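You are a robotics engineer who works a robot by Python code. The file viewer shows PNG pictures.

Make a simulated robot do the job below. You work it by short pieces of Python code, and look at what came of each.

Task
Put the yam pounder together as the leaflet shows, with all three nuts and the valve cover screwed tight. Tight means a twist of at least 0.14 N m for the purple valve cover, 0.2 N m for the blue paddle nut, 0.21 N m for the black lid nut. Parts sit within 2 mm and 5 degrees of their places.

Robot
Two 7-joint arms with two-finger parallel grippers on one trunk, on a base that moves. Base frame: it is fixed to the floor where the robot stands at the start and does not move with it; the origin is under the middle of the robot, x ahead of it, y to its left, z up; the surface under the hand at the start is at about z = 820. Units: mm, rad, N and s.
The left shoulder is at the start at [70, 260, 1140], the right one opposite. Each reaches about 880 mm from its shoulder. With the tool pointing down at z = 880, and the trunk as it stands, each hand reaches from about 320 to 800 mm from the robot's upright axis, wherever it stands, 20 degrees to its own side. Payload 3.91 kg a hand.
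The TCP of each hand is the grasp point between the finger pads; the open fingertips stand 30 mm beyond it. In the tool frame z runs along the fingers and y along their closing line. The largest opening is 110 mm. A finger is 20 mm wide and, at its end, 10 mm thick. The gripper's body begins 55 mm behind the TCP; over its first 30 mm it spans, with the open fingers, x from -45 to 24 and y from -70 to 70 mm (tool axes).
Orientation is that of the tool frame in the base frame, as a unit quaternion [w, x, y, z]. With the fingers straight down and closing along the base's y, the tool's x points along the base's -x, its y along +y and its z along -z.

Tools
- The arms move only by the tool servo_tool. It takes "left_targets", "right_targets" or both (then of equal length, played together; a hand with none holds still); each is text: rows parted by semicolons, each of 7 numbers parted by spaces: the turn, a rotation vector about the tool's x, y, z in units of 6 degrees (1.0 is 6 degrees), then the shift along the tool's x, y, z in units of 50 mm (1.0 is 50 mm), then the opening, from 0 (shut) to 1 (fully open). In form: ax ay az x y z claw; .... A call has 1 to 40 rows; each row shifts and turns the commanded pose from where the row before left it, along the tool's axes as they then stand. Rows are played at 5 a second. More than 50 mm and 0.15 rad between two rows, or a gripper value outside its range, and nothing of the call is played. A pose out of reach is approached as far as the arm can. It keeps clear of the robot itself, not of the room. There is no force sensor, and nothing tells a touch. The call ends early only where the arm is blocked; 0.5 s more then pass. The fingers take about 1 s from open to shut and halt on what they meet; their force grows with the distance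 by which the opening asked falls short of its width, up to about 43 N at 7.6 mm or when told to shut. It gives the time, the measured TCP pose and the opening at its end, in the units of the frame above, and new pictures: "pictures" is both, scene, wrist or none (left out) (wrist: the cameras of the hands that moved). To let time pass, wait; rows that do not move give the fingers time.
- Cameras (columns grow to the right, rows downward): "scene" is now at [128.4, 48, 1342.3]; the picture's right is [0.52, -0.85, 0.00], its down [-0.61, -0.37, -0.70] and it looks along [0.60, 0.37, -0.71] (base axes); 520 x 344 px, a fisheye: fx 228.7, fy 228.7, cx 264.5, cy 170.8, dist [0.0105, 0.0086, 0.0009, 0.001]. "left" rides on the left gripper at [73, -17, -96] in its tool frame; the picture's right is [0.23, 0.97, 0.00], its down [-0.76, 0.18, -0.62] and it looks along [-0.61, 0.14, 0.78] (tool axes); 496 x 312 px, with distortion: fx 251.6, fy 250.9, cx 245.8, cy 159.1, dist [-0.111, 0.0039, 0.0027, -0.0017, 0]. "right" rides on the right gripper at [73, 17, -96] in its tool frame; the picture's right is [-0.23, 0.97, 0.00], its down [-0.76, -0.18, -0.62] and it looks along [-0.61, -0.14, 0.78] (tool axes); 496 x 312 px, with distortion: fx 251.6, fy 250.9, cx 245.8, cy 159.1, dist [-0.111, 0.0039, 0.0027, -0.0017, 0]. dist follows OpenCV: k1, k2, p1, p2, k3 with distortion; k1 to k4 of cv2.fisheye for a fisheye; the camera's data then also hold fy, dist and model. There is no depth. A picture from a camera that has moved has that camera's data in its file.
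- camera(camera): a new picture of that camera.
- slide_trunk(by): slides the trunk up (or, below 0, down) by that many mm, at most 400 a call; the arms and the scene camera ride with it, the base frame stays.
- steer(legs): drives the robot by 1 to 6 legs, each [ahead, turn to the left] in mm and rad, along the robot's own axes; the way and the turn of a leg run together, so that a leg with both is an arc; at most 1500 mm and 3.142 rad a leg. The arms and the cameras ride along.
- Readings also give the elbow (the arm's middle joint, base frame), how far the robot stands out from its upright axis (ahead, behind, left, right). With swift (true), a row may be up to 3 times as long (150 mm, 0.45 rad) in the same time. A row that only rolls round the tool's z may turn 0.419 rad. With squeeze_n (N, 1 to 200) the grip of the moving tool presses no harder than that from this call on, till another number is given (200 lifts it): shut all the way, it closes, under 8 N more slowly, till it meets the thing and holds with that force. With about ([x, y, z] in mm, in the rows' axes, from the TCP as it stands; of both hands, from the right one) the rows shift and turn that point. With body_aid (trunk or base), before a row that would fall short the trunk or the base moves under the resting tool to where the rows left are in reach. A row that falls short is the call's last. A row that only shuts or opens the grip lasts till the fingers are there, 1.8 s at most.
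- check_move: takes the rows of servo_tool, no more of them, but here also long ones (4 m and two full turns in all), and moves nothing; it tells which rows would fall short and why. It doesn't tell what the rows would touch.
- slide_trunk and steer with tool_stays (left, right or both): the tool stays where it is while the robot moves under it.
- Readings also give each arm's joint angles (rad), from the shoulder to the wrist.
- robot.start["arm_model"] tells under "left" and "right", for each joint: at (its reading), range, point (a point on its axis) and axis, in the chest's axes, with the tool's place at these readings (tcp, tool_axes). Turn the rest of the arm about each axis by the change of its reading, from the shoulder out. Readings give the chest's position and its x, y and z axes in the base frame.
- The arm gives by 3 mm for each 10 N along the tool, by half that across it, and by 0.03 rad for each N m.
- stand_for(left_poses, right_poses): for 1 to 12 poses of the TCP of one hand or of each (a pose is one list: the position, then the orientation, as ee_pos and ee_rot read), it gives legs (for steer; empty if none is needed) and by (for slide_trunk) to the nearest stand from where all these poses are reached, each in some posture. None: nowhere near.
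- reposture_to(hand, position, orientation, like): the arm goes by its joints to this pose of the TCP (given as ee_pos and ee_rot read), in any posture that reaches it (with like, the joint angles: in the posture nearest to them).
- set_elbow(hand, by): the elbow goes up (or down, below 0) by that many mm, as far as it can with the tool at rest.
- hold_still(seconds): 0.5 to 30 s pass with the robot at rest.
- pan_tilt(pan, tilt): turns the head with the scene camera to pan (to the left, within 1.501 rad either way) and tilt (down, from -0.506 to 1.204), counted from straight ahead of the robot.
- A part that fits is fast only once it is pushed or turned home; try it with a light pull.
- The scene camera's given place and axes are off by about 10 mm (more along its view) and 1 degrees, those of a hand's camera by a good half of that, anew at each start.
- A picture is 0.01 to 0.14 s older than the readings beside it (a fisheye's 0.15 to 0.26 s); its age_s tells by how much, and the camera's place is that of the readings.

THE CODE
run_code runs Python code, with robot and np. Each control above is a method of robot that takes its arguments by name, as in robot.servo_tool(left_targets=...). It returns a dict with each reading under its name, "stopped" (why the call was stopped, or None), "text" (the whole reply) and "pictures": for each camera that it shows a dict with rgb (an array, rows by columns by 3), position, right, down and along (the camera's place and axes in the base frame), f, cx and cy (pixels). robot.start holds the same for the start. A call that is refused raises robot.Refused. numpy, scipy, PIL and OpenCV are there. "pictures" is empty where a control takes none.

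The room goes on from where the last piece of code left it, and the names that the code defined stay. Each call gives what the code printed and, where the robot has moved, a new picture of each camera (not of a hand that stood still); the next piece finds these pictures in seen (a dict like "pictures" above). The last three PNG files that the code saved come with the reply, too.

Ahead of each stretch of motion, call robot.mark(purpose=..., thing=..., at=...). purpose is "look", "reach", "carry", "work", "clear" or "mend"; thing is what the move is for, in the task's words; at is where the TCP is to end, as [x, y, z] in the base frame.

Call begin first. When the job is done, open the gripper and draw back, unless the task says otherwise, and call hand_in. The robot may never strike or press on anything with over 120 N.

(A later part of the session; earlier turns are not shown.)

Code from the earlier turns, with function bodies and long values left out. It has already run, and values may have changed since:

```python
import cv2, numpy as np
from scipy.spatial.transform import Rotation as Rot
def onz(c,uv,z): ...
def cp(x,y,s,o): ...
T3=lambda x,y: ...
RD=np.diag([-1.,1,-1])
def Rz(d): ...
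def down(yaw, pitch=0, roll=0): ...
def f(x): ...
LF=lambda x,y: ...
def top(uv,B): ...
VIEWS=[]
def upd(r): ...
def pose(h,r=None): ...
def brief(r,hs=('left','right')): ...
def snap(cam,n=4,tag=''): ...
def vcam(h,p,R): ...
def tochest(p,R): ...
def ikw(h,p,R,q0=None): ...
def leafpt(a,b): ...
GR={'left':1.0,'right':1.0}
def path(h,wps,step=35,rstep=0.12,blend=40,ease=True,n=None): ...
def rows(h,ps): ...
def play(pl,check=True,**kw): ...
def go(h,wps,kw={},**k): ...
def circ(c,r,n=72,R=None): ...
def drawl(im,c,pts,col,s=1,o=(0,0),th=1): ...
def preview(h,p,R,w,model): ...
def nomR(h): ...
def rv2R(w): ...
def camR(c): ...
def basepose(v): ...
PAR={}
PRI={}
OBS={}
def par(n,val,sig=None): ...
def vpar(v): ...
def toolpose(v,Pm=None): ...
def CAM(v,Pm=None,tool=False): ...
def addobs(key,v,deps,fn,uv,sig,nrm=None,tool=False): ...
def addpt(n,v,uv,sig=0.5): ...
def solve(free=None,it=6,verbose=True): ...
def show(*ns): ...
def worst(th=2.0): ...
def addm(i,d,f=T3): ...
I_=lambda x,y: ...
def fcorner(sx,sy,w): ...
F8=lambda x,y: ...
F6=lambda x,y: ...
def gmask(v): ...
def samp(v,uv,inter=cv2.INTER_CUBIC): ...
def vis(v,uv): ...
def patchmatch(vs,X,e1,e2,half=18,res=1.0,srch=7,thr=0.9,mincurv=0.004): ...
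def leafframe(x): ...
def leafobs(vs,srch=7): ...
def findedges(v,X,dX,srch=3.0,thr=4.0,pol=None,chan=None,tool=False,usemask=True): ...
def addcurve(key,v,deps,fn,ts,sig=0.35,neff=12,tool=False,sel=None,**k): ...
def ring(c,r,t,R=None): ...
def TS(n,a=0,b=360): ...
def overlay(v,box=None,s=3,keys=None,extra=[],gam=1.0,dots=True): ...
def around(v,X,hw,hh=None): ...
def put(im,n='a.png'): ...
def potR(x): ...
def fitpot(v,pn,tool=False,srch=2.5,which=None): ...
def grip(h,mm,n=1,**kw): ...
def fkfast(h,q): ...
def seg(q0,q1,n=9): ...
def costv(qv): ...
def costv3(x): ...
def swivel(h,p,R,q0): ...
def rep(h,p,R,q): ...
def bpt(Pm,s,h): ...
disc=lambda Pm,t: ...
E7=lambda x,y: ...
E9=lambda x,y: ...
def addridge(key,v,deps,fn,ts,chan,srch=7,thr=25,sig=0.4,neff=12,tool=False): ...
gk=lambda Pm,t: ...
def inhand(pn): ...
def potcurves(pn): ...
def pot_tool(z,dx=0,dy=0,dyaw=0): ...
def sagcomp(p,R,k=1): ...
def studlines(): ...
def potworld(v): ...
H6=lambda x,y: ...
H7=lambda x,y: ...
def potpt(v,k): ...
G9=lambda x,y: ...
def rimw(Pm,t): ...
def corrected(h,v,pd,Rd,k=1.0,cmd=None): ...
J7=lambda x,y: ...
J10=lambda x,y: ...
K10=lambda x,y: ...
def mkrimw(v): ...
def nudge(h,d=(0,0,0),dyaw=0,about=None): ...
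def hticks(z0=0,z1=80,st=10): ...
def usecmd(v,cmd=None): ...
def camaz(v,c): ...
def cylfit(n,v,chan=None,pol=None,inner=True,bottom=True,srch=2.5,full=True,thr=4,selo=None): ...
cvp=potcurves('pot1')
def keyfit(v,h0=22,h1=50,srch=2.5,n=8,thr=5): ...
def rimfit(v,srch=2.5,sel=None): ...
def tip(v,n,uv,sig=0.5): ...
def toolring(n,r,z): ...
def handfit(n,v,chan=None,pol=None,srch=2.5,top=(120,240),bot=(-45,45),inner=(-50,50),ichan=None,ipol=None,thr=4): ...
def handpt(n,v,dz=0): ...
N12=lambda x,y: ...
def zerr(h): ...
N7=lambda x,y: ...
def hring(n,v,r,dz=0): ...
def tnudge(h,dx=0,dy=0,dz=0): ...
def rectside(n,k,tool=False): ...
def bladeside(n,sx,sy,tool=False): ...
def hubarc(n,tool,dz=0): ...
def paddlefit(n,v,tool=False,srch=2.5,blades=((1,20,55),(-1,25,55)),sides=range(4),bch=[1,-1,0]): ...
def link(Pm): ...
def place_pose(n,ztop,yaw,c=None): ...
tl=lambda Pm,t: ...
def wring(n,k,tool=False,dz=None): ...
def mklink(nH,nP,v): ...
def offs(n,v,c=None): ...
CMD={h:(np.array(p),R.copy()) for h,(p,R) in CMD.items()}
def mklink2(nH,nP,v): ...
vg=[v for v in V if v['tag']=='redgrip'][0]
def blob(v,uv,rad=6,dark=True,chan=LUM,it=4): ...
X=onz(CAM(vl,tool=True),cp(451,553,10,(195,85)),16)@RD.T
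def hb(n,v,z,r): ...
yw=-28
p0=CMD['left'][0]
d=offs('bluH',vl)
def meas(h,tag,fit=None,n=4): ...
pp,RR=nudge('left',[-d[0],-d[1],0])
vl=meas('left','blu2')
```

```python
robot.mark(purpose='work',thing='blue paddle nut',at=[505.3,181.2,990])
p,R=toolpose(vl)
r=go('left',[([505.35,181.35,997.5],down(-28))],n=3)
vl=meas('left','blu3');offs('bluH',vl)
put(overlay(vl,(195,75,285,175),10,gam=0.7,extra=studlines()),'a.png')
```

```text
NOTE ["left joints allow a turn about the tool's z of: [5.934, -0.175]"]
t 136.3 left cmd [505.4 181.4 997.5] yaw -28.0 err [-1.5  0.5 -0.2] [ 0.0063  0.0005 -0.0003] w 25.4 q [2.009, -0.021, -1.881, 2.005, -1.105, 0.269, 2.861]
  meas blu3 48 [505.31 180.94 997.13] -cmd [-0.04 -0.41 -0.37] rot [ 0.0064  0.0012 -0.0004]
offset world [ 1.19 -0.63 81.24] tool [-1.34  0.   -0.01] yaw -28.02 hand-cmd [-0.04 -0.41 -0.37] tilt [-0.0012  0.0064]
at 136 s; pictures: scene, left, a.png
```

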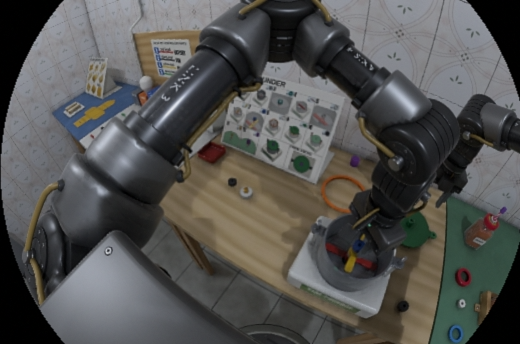

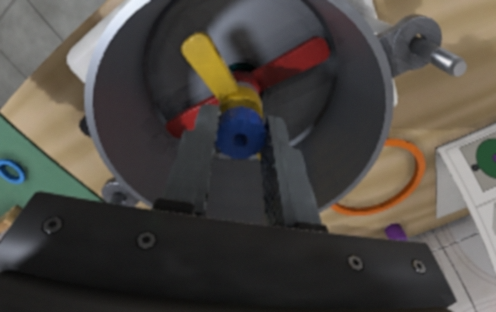

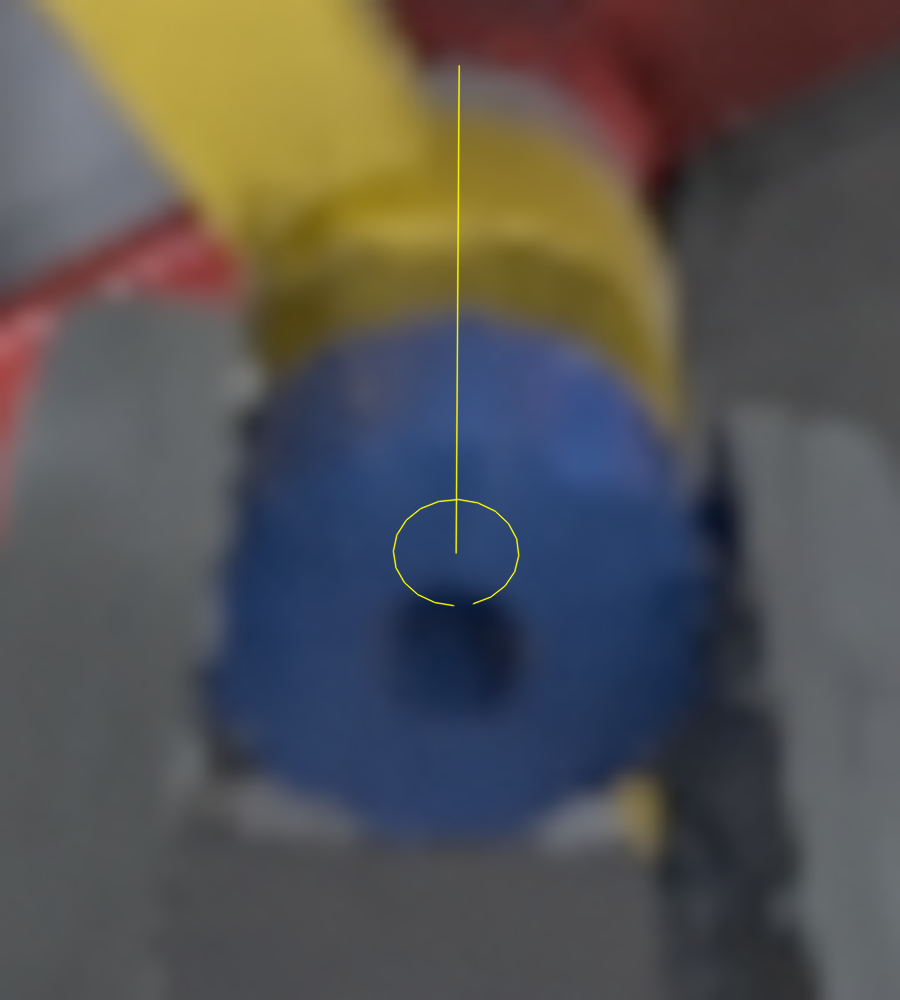

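```python
v=snap('left',4,'blu_on');usecmd(v)
put(overlay(v,s=3),'a.png')
s_=snap('scene',4,'sc_blu');put(overlay(s_,s=3),'b.png')
print([ (w['id'],w['cam'],w['tag']) for w in VIEWS])
print({k:np.round(x,1).tolist() for k,x in PAR.items() if not k.startswith('v')})
```

```text
[(0, 'scene', 'start'), (1, 'left', 'start'), (2, 'right', 'start'), (3, 'scene', 'stand1'), (4, 'left', 'stand1'), (5, 'right', 'stand1'), (6, 'left', 'leaf1'), (7, 'left', 'leaf2'), (8, 'left', 'potpre'), (9, 'scene', 'potpre'), (10, 'left', 'potgrip'), (11, 'left', 'potlift'), (12, 'scene', 'potlift'), (13, 'right', 'base'), (14, 'scene', 'base'), (15, 'left', 'pothover'), (16, 'right', 'pothover'), (17, 'scene', 'pothover'), (18, 'left', 'pot2'), (19, 'right', 'pot2'), (20, 'scene', 'pot2'), (21, 'left', 'pot3'), (22, 'right', 'pot3'), (23, 'left', 'pot4'), (24, 'right', 'pot4'), (25, 'left', 'pot5'), (26, 'right', 'pot5'), (27, 'left', 'redpre'), (28, 'right', 'tealpre'), (29, 'scene', 'potdone'), (30, 'right', 'tealgrip'), (31, 'right', 'tealhover'), (32, 'scene', 'tealhover'), (33, 'right', 'teal2'), (34, 'right', 'teal3'), (35, 'right', 'teal4'), (36, 'right', 'teal5'), (37, 'right', 'teal6'), (38, 'right', 'teal7'), (39, 'right', 'teal8'), (40, 'right', 'tealdone'), (41, 'left', 'redgrip'), (42, 'left', 'redhover'), (43, 'left', 'red2'), (44, 'left', 'red3'), (45, 'left', 'red4'), (46, 'left', 'red5'), (47, 'left', 'spacerpre'), (48, 'scene', 'reddone'), (49, 'left', 'spgrip'), (50, 'left', 'sphover'), (51, 'left', 'sp2'), (52, 'left', 'sp3'), (53, 'left', 'bluepre'), (54, 'scene', 'spdone'), (55, 'left', 'bluepre2'), (56, 'right', 'turned'), (57, 'scene', 'turned'), (58, 'right', 'yelpre'), (59, 'right', 'yelgrip'), (60, 'left', 'bluepre3'), (61, 'right', 'turnedback'), (62, 'right', 'yelhover'),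 (63, 'right', 'yel2'), (64, 'right', 'yel3'), (65, 'left', 'blugrip'), (66, 'right', 'lidpre'), (67, 'scene', 'yeldone'), (68, 'left', 'bluhover'), (69, 'left', 'blu2'), (70, 'left', 'blu3'), (71, 'left', 'blu_on'), (72, 'scene', 'sc_blu')]
{'x_left': [2.7, -0.8, 0.6, -0.0, 0.0, 0.0], 'x_right': [1.8, 0.4, -3.8, -0.0, 0.0, -0.0], 'x_scene': [-9.8, 1.4, 16.7, -0.0, -0.0, -0.0], 'earN': [385.5, 387.9, 892.3], 'earF': [571.6, 446.7, 894.7], 'shT': [506.5, 181.1, 970.6], 'shF': [503.6, 180.3, 899.8], 'stRF': [532.2, 86.4, 898.5], 'blue': [403.2, 689.8, 830.6], 'red': [346.3, 600.7, 830.5], 'spacer': [432.7, 527.9, 828.7], 'leafBR': [696.1, 420.2, 826.5], 'black': [499.6, 617.5, 837.1], 'tabL': [227.3, 783.9, 811.8], 'teal': [603.8, -24.1, 830.9], 'white': [650.1, -185.0, 833.6], 'redring': [735.6, -161.2, 835.0], 'lidear': [802.1, -3.3, 832.5], 'yellow': [920.2, 129.7, 836.5], 'bluering': [560.8, -207.8, 830.5], 'hole': [478.9, 417.3, 821.3], 'leafBL': [600.2, 828.2, 822.9], 'leafTL': [734.9, 849.9, 1088.8], 'leafTR': [845.1, 458.8, 1082.8], 'lidearL': [749.4, 186.0, 831.4], 'lidtop': [775.4, 92.2, 853.4], 'purple': [888.9, 380.7, 846.8], 'stLF': [480.0, 275.3, 898.8], 'stLT': [480.4, 275.6, 1005.1], 'stRT': [527.2, 86.9, 1011.5], 'blackR': [533.6, -17.3, 836.9], 'fing': [9.5, 30.2, 0.8], 'leaf': [-3.4, 13.5, 29.8], 'lf35_35': [35.1, 35.1], 'lf35_75': [34.9, 74.7], 'lf35_115': [35.1, 114.8], 'lf35_155': [35.2, 154.9], 'lf35_195': [35.0, 194.7], 'lf35_235': [34.9, 235.0], 'lf75_35': [75.2, 35.0], 'lf75_75': [75.2, 74.8], 'lf75_115': [75.3, 114.9], 'lf75_155': [75.1, 154.9], 'lf75_195': [75.2, 194.9], 'lf75_235': [75.1, 235.0], 'lf115_35': [115.0, 35.0], 'lf115_75': [115.1, 74.8], 'lf115_115': [115.1, 114.9], 'lf115_155': [115.1, 154.8], 'lf115_195': [115.1, 195.0], 'lf115_235':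 [115.5, 235.1], 'lf155_35': [155.1, 35.0], 'lf155_75': [155.3, 75.0], 'lf155_115': [155.1, 114.9], 'lf155_155': [155.1, 154.8], 'lf155_195': [155.2, 194.9], 'lf155_235': [155.1, 235.0], 'lf195_35': [195.0, 34.8], 'lf195_75': [195.3, 74.8], 'lf195_115': [195.1, 114.8], 'lf195_155': [195.2, 154.9], 'lf195_195': [195.2, 195.0], 'lf195_235': [195.3, 235.0], 'lf235_35': [235.2, 34.8], 'lf235_75': [235.1, 74.7], 'lf235_115': [235.3, 114.8], 'lf235_155': [235.2, 154.9], 'lf235_195': [235.3, 194.8], 'lf235_235': [235.2, 235.0], 'lf275_35': [275.4, 34.7], 'lf275_75': [275.3, 74.8], 'lf275_115': [275.4, 115.0], 'lf275_155': [275.4, 154.9], 'lf275_195': [275.3, 195.0], 'lf275_235': [275.3, 235.0], 'lf315_35': [315.3, 34.9], 'lf315_75': [315.4, 74.9], 'lf315_115': [315.5, 114.9], 'lf315_155': [315.5, 154.8], 'lf315_195': [315.3, 195.0], 'lf315_235': [315.4, 235.0], 'lf355_35': [355.6, 34.9], 'lf355_75': [355.8, 74.7], 'lf355_115': [355.4, 114.8], 'lf355_155': [355.6, 154.8], 'lf355_195': [355.4, 195.0], 'lf355_235': [355.6, 235.0], 'lf395_35': [395.5, 35.0], 'lf395_75': [395.6, 74.5], 'lf395_115': [395.5, 114.7], 'lf395_155': [395.6, 154.8], 'lf395_195': [395.6, 195.0], 'lf395_235': [395.5, 235.1], 'pot0': [478.7, 417.1, 821.3, 0.0, -0.0, 17.5], 'potd': [74.8, 79.1, 82.9, 98.2, 72.3, 13.0, 4.5, 7.7], 'base': [505.4, 181.3, 899.7, 15.5], 'based': [71.4, 97.9, 3.3, 106.2, 73.2, 7.0, 4.0], 'gask0': [734.3, 326.3, 827.7, 73.0], 'potH': [-1.4, 76.9, -68.2, -0.0, -0.0, 61.6], 'pot1': [505.4, 181.3, 901.8, -0.0, 0.0, 283.8], 'tab': [820.4], 'tealC': [604.4, -25.3, 829.9, 17.0, 7.5], 'tabR': [475.2, -147.3, 819.6], 'redC': [344.9, 599.4, 833.6, 13.9, 5.0], 'key': [4.7, 5.7, 14.0, 57.0], 'tealH': [0.2, 0.0, 20.9, 17.6, 7.9, 8.7], 'redP': [345.1, 599.5, 835.0, 89.8, 6.4, 4.2, 13.8], 'redB':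 [8.0, 1.2, 10.8], 'redH': [0.8, 0.1, -17.3, 179.8, 6.4, 4.5, 13.3], 'teal1': [505.4, 181.9, 913.4, 17.2], 'spP': [432.2, 527.9, 832.9, 12.6, 8.2], 'spH': [0.4, 0.1, -18.7, 12.6, 8.4], 'yelP': [920.8, 128.9, 836.0, 32.5, 4.4, 6.5, 13.5], 'yelB': [8.3, 2.1, 10.0], 'yelH': [-0.4, 0.1, -17.4, -0.1, 4.5, 6.5, 13.5], 'bluP': [401.8, 687.3, 836.0, 13.3, 4.0], 'bluH': [1.3, 0.3, -16.2, 13.3, 4.0]}
at 136 s; pictures: a.png, b.png
```

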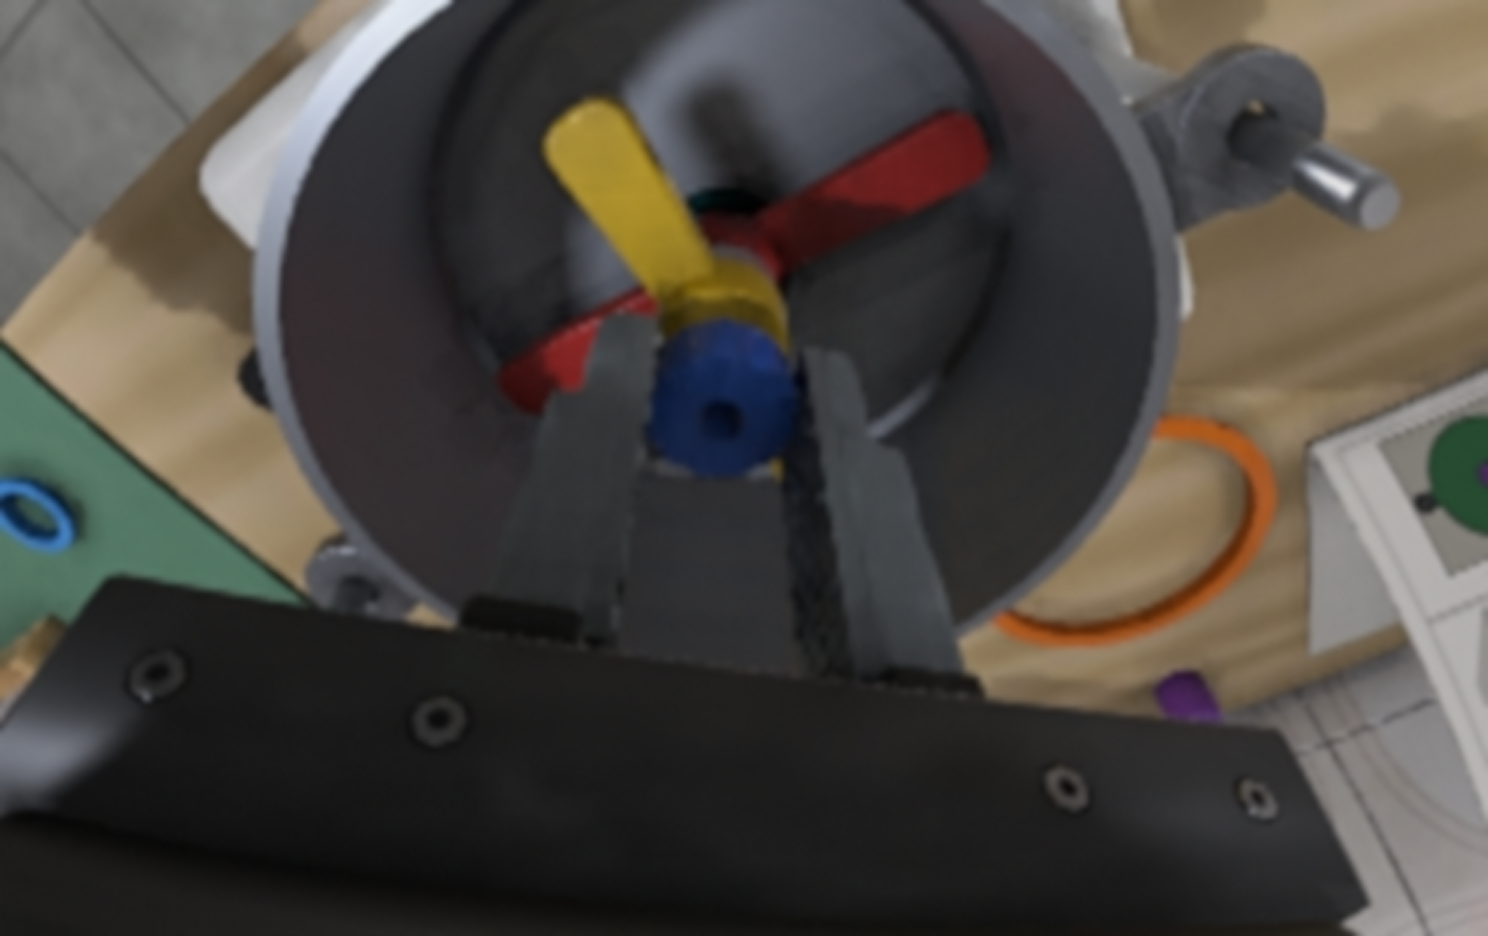

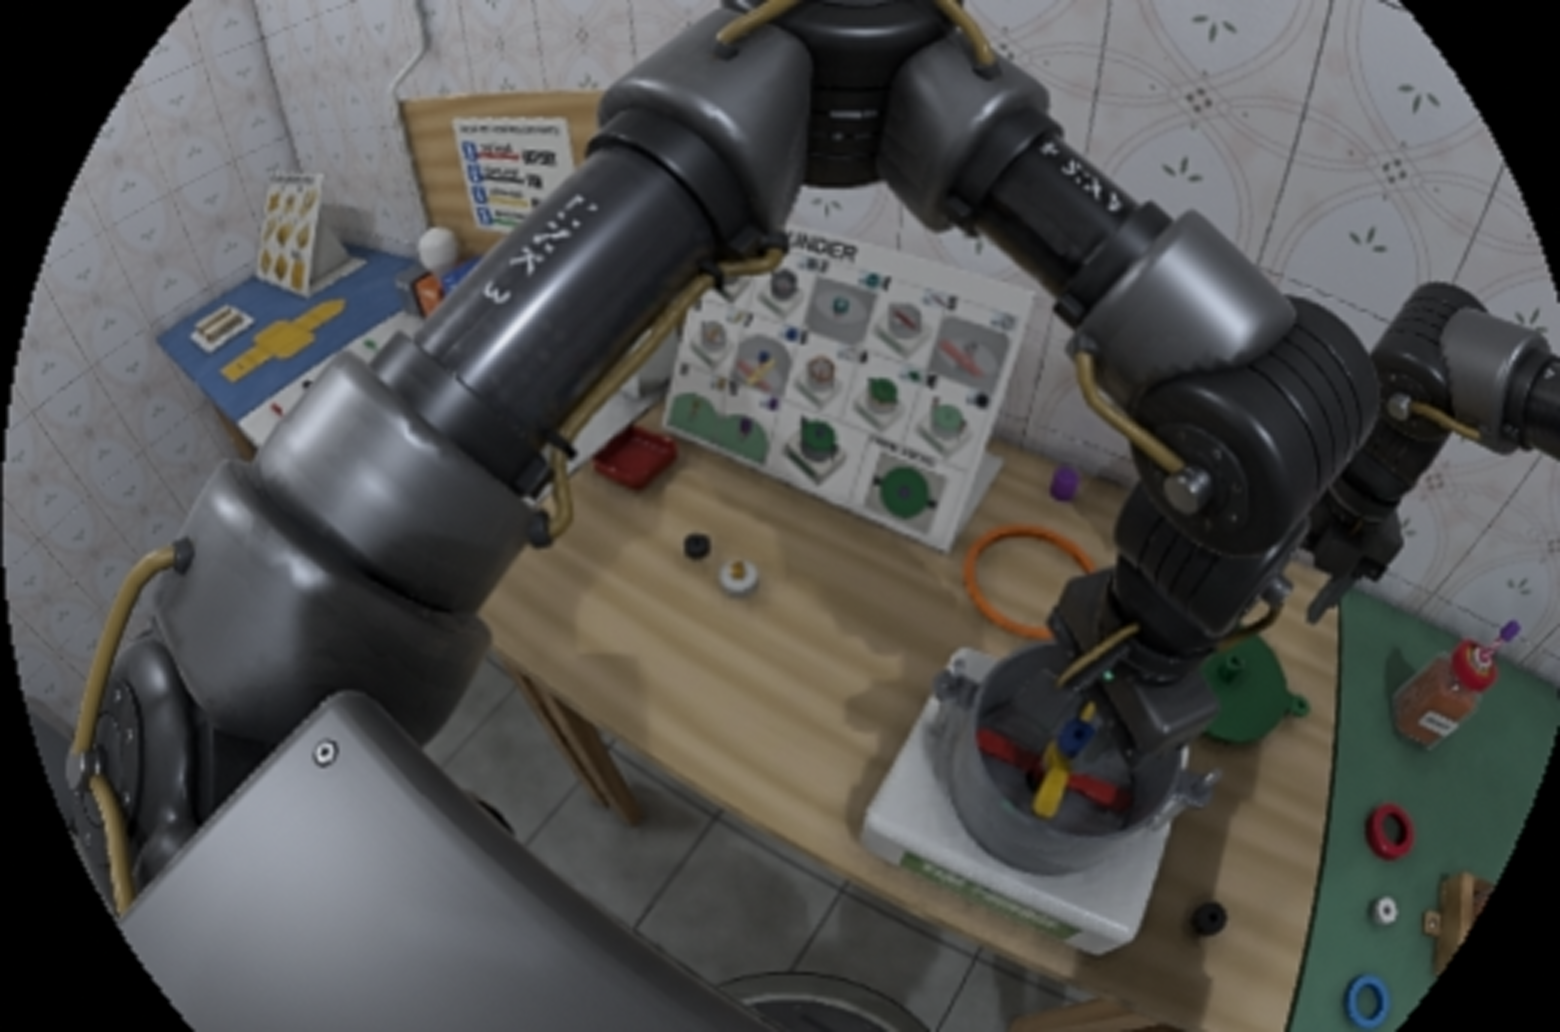

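```python
robot.mark(purpose='work',thing='blue paddle nut',at=[505.3,181.2,993])
p,R=CMD['left']
play({'left':[(p+[0,-0.1,-1.5],R,0),(p+[0,-0.2,-3],R,0)]},check=False)
v=meas('left','blu4')
put(np.hstack([overlay(VIEWS[71],(190,70,300,170),7,dots=False),overlay(v,(190,70,300,170),7,dots=False)]),'a.png')
```

```text
NOTE ["left joints allow a turn about the tool's z of: [5.934, -0.175]"]
t 136.9 left cmd [505.4 181.2 994.5] yaw -28.0 err [-1.6  0.7  2.8] [ 0.0063  0.0005 -0.0003] w 25.4 q [2.009, -0.021, -1.881, 2.005, -1.107, 0.267, 2.862]
  meas blu4 48 [505.28 180.93 997.12] -cmd [-0.07 -0.22  2.62] rot [ 0.0063  0.0002 -0.0001]
at 137 s; pictures: scene, a.png
```

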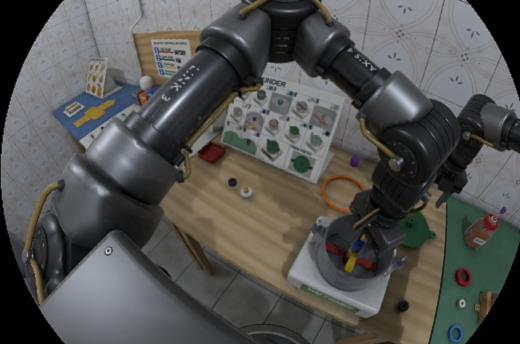

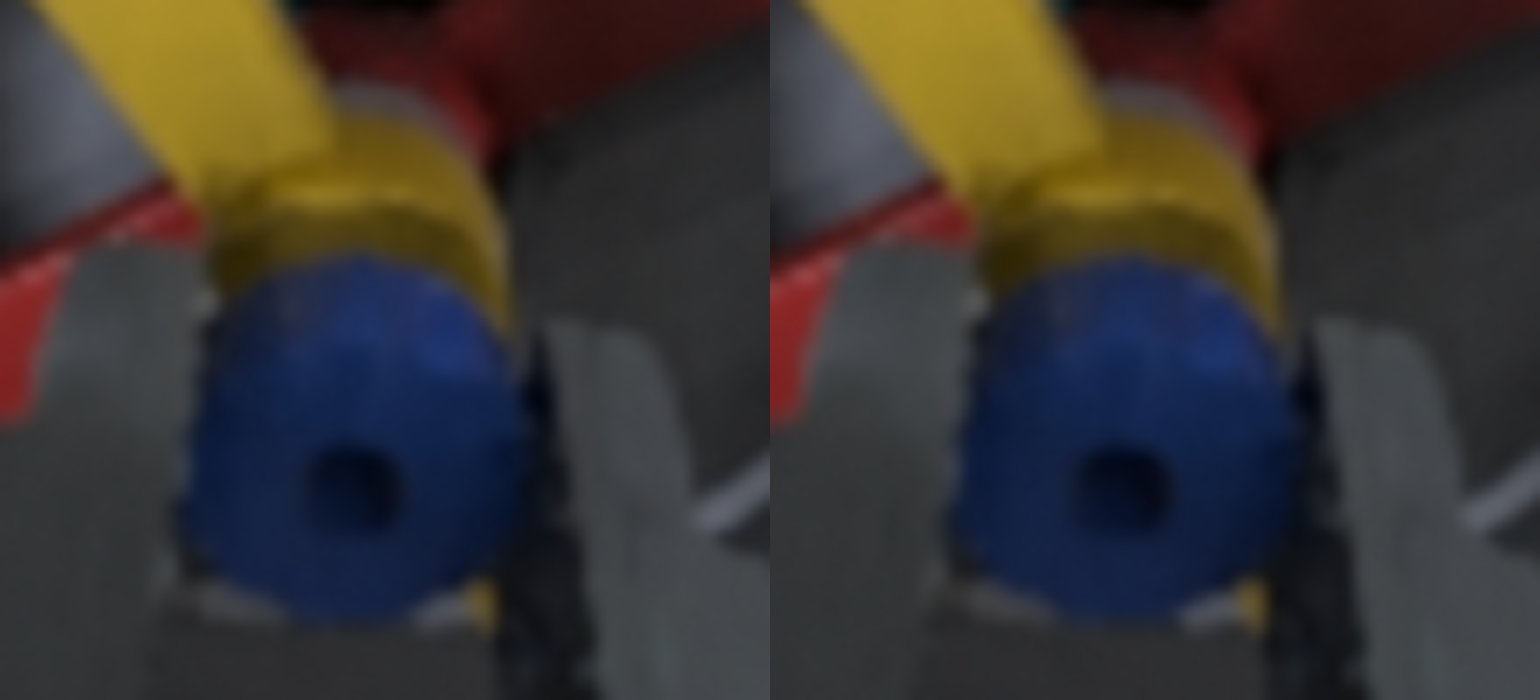

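```python
def screw(h,dyaw,dz,rs=0.36,g=None,cen=None):
    p,R=CMD[h];N=max(1,int(np.ceil(abs(np.radians(dyaw))/rs)));w=np.ones(N+ (1 if N>=3 else 0))
    if N>=3: w[0]=0.6;w[-1]=0.5
    ss=np.cumsum(w)/w.sum();c=p if cen is None else np.array(cen,float)
    return [(c+Rz(dyaw*s)@(p-c)+[0,0,dz*s],Rz(dyaw*s)@R,GR[h] if g is None else g) for s in ss]
def twist(h):
    p,R=pose(h);return Rot.from_matrix(R@CMD[h][1].T).as_rotvec()[2]
play({'left':screw('left',-180,-0.5)},check=True)
v=meas('left','blu5')
put(overlay(v,s=3,dots=False),'a.png')
```

```text
NOTE ["left joints allow a turn about the tool's z of: [2.793, -3.316]"]
t 139.4 left cmd [505.4 181.2 994. ] yaw 152.0 err [1.  0.5 2.9] [ 0.0005 -0.0063  0.008 ] w 25.4 q [2.173, -0.087, -2.093, 2.03, -0.815, 0.304, -0.22]
  meas blu5 49 [505.59 181.29 996.56] -cmd [0.24 0.14 2.56] rot [ 0.0011 -0.0069  0.0065]
at 139 s; pictures: scene, left, a.png
```

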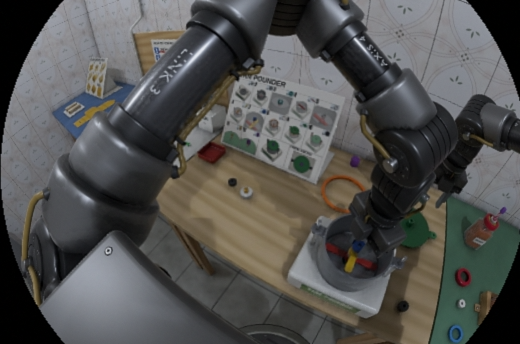

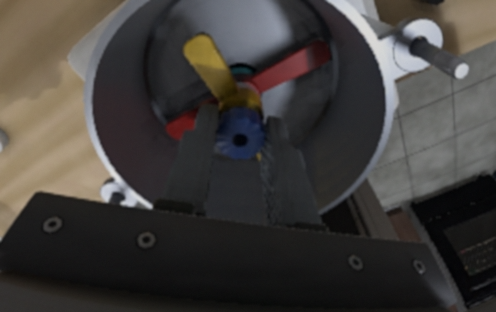

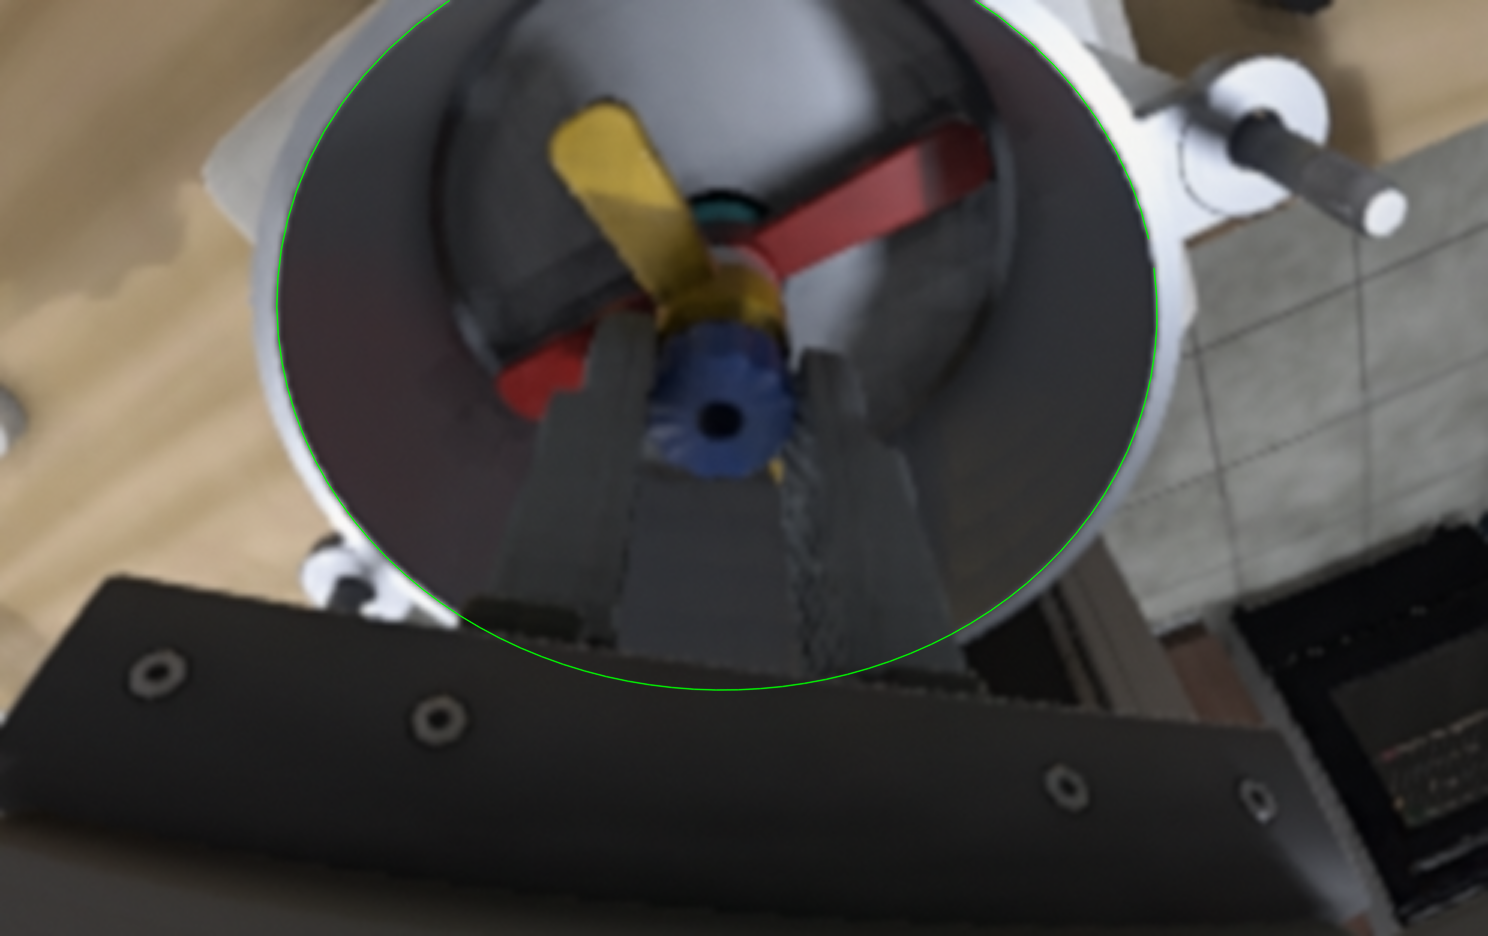

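```python
play({'left':screw('left',-152,-0.6)},check=True)
v=meas('left','blu6')
put(overlay(v,s=3,dots=False),'a.png')
```

```text
NOTE ["left joints allow a turn about the tool's z of: [0.175, -5.934]"]
t 141.6 left cmd [505.4 181.2 993.4] yaw 0.0 err [-0.1 -0.1  2.3] [ 0.002 -0.006  0.008] w 25.4 q [2.272, -0.152, -2.231, 2.037, -0.614, 0.326, -2.836]
  meas blu6 49 [505.34 180.94 995.72] -cmd [-0.01 -0.21  2.32] rot [ 0.002  -0.0048  0.0086]
at 142 s; pictures: scene, left, a.png
```

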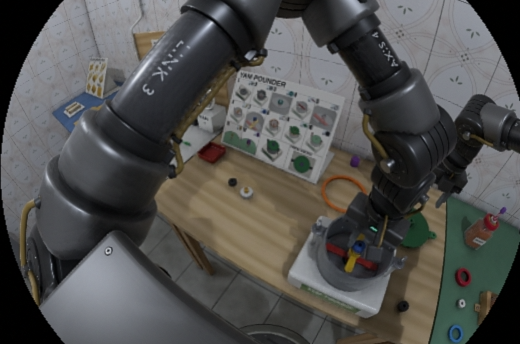

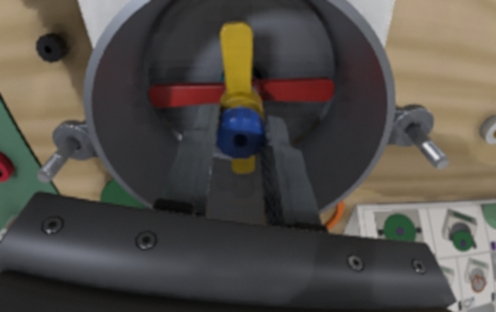

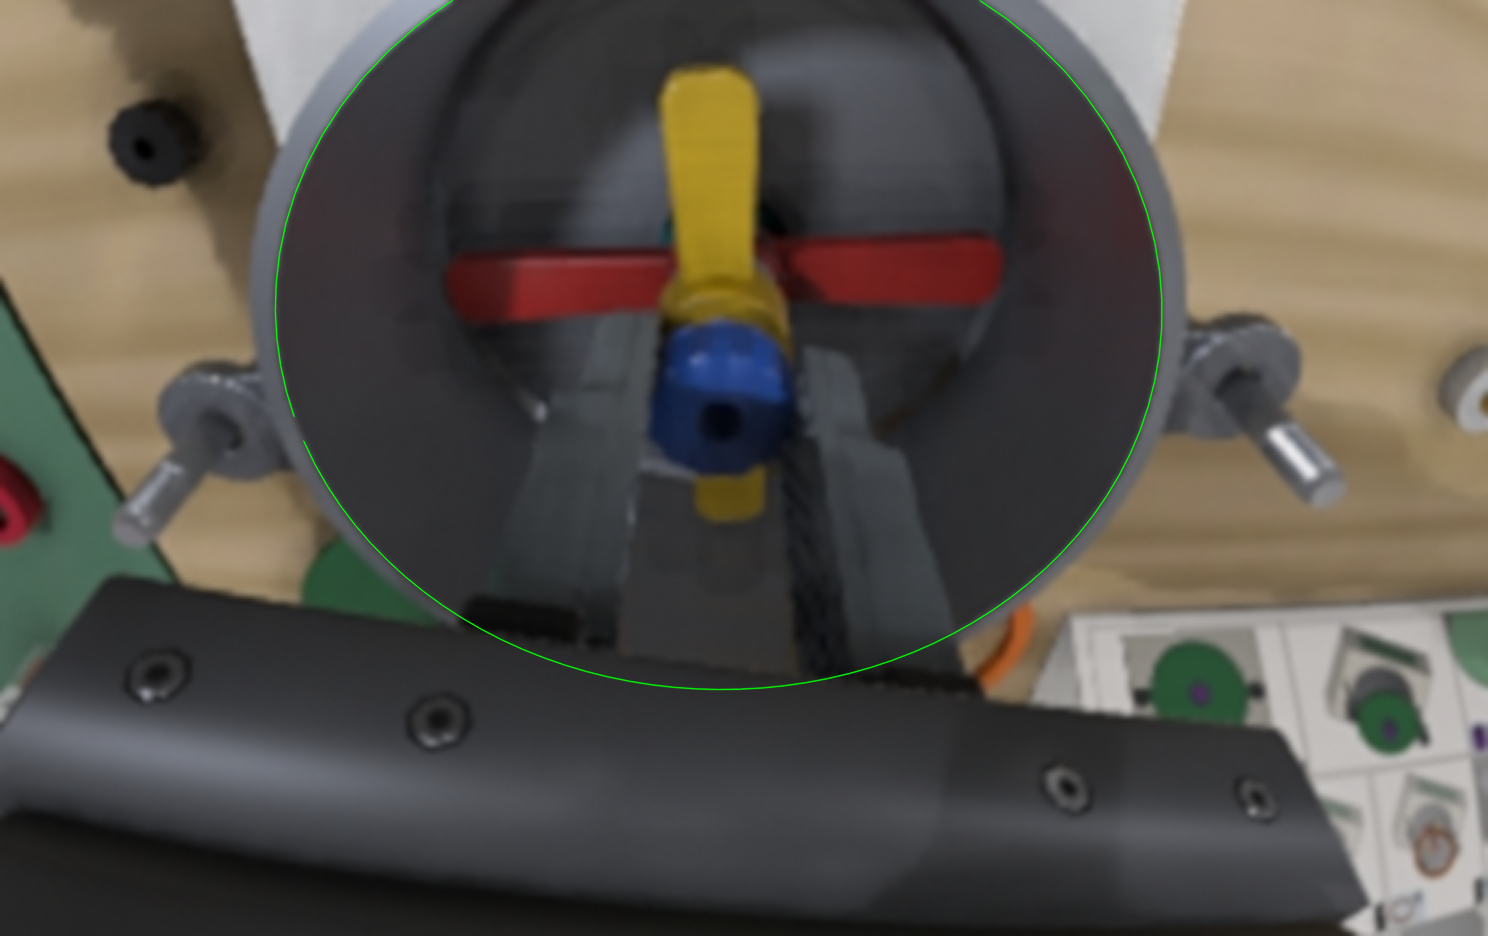

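```python
v=VIEWS[-1]
p,R=toolpose(v);c=PAR['base'][:2]
ex=[ring(np.r_[c,z],13.5,TS(40)) for z in (960,)]+[ring(np.r_[c,p[2]-d],13.3,TS(40)) for d in (14.2,30.2)]
put(np.hstack([overlay(v,(205,80,280,170),10,keys=[],gam=0.7),overlay(v,(205,80,280,170),10,keys=[],extra=ex,gam=0.7)]),'a.png')
s_=snap('scene',6,'sc');put(overlay(s_,(335,225,385,280),16,gam=0.7),'b.png')
```

```text
at 142 s; pictures: a.png, b.png
```

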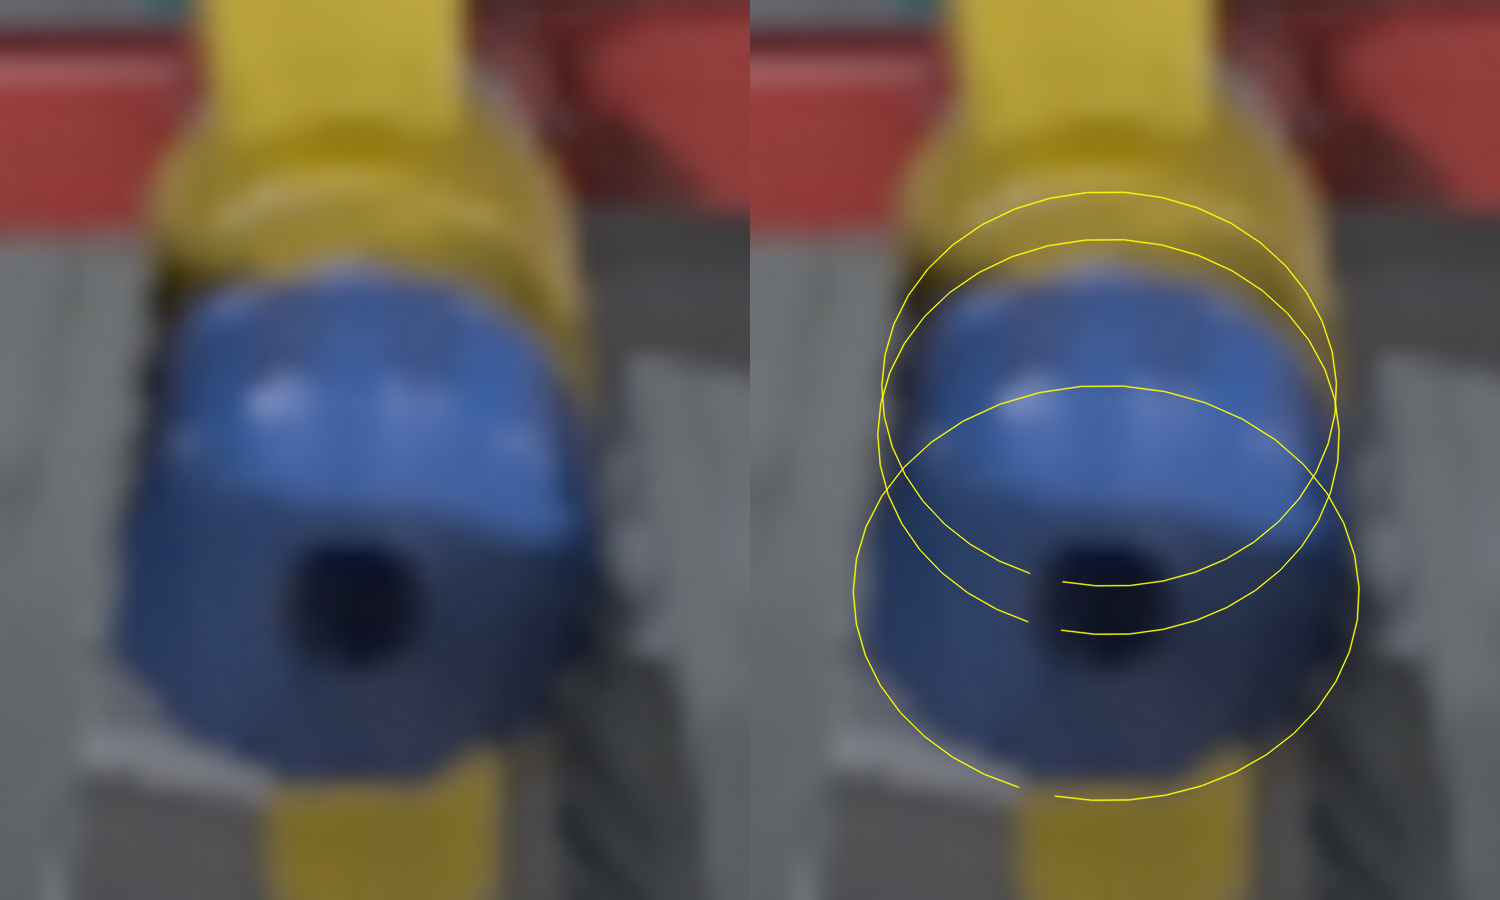

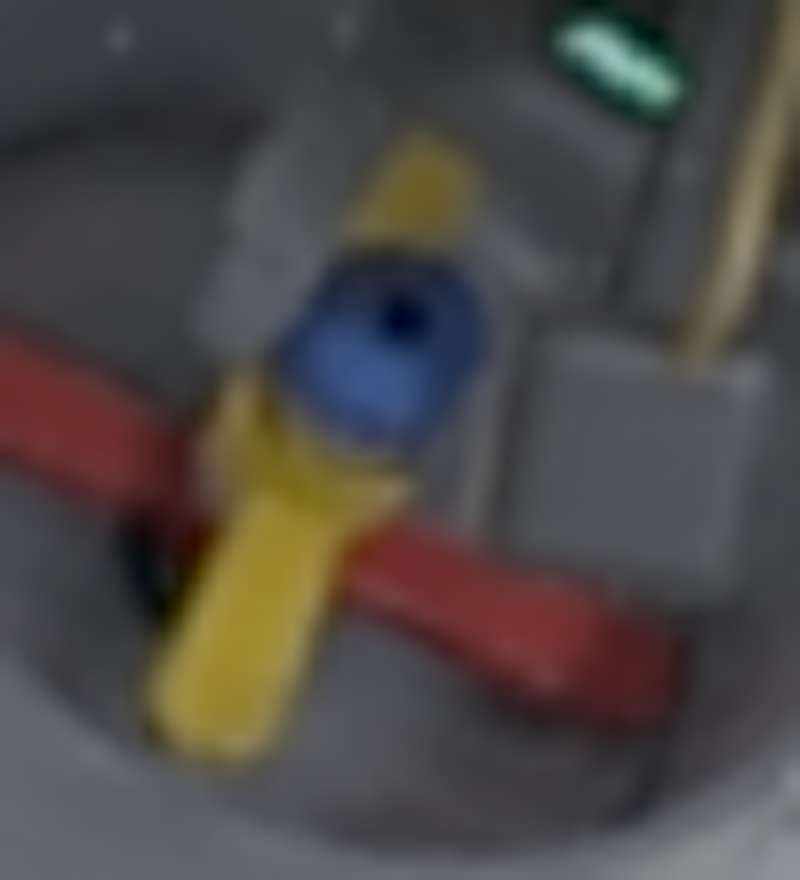

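```python
p,R=CMD['left'];p1=np.array([505.35,181.1,995.7])
CMD0=CMD['left']
pl=[(p1,R,0),(p1,R,38/110)]
CMD['left']=(p1,R);pl+=screw('left',330,0,rs=0.41,g=38/110);CMD['left']=CMD0
play({'left':pl},check=True)
v=meas('left','blu7')
put(overlay(v,s=3,dots=False,keys=[]),'a.png')
put(np.hstack([overlay(VIEWS[71],(205,80,280,170),10,keys=[],gam=0.7),overlay(v,(205,80,280,170),10,keys=[],gam=0.7)]),'b.png')
```

```text
NOTE ["left joints allow a turn about the tool's z of: [5.934, -0.175]"]
t 145.9 left cmd [505.4 181.1 995.7] yaw -30.0 err [ 0.2 -1.7 -1.6] [ 0.0014 -0.0024  0.0016] w 37.7 q [1.969, -0.012, -1.847, 2.002, -1.154, 0.244, 2.82]
  meas blu7 44 [505.72 179.7  993.84] -cmd [ 0.37 -1.4  -1.86] rot [ 0.0012 -0.0018  0.002 ]
at 146 s; pictures: scene, left, a.png, b.png
```

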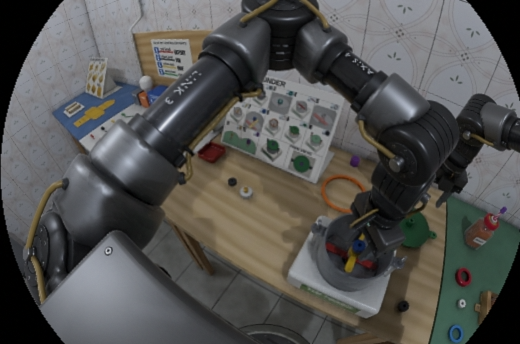

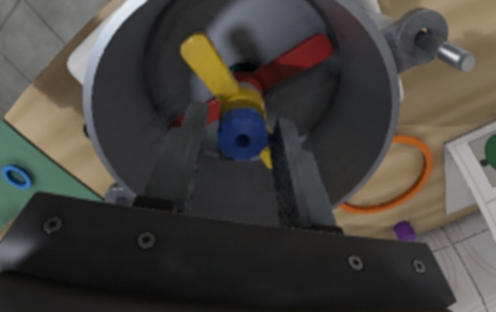

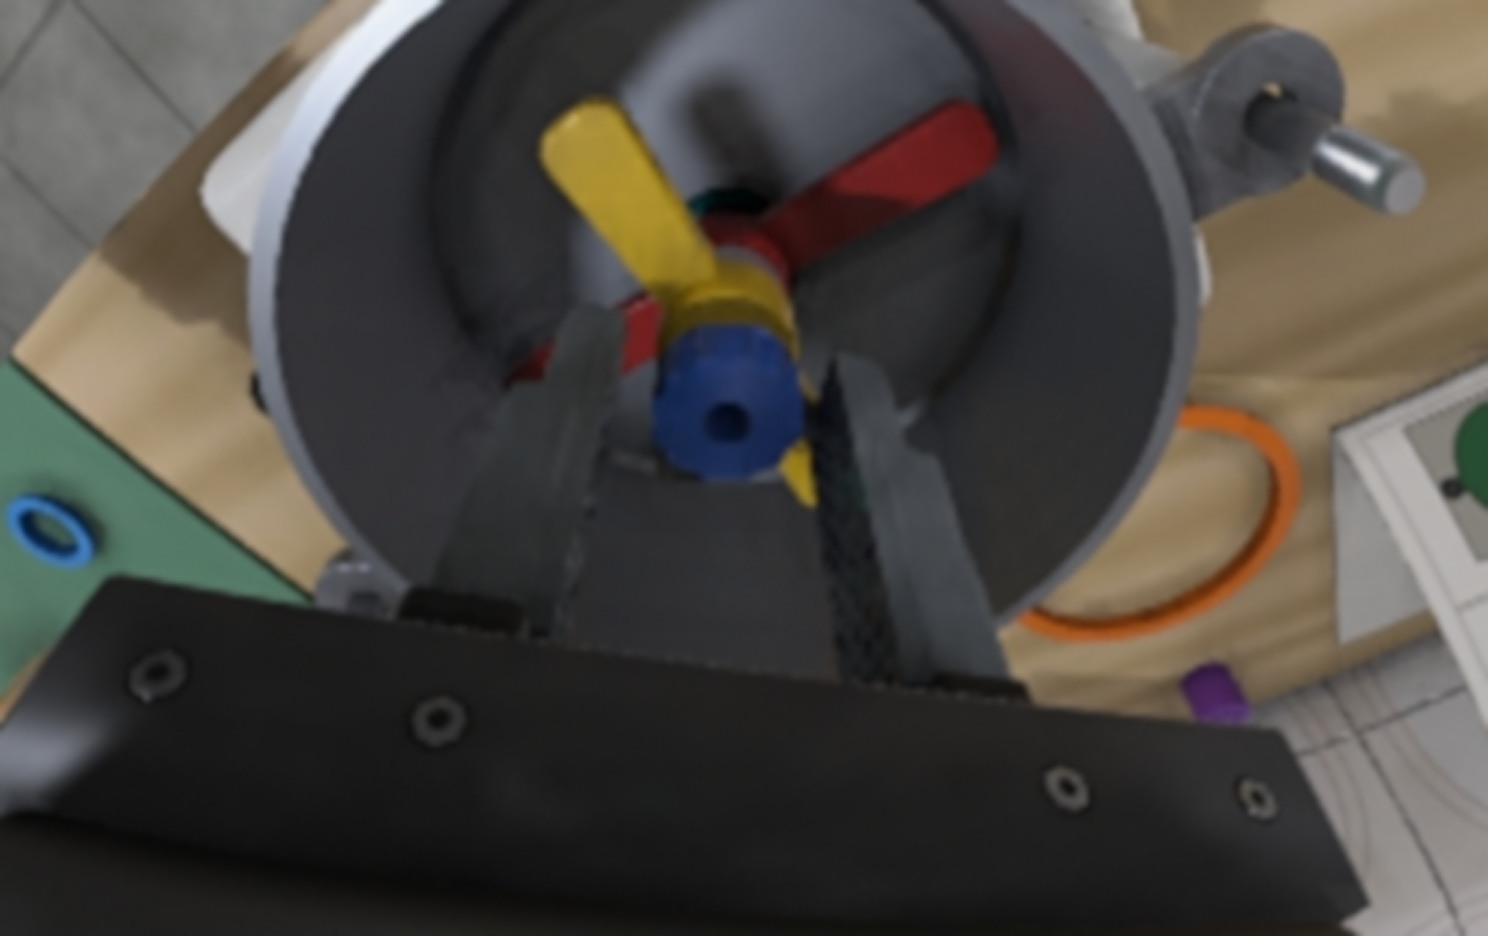

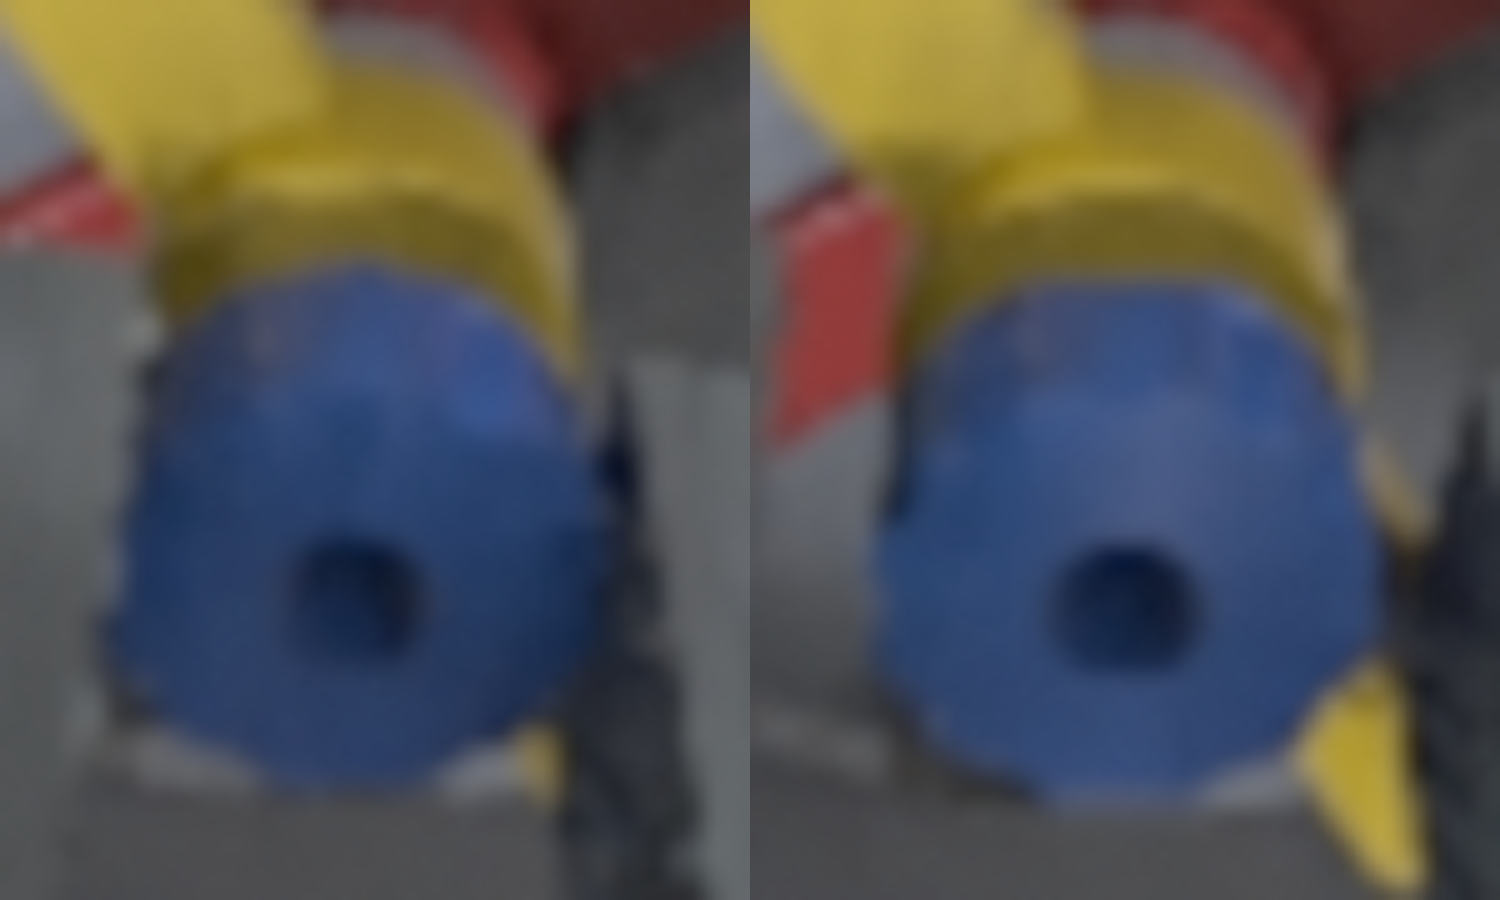

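```python
p,R=CMD['left']
# re-base my record on the measured pose
CMD['left']=(np.array([505.65,179.75,994.0]),R)
p1=np.array([505.4,181.1,995.6])
play({'left':[(p1,R,32/110),(p1,R,0)]},check=False,squeeze_n=20)
v=meas('left','blu8')
play({'left':screw('left',-330,-1.5,rs=0.38)},check=True)
v=meas('left','blu9')
put(overlay(v,s=3,dots=False,keys=[]),'a.png')
put(np.hstack([overlay(VIEWS[-2],(205,80,280,170),10,keys=[],gam=0.7),overlay(v,(205,80,280,170),10,keys=[],gam=0.7)]),'b.png')
```

```text
NOTE ["left joints allow a turn about the tool's z of: [5.934, -0.175]"]
t 147.1 left cmd [505.4 181.1 995.6] yaw -30.0 err [-0.5  0.3  1. ] [ 0.0014 -0.0024  0.0016] w 25.7 q [1.972, -0.009, -1.843, 2.007, -1.155, 0.248, 2.82]
  meas blu8 49 [505.06 181.23 995.59] -cmd [-0.34  0.13 -0.01] rot [ 0.0011 -0.0018  0.0021]
NOTE ["left joints allow a turn about the tool's z of: [0.175, -5.934]"]
t 150.9 left cmd [505.4 181.1 994.1] yaw 0.0 err [-0.7  0.8  1.2] [ 0.002  0.002 -0.004] w 25.5 q [2.269, -0.148, -2.229, 2.037, -0.616, 0.33, -2.848]
  meas blu9 49 [505.22 181.03 994.48] -cmd [-0.18 -0.07  0.38] rot [ 0.0003  0.0023 -0.0039]
at 151 s; pictures: scene, left, a.png, b.png
```

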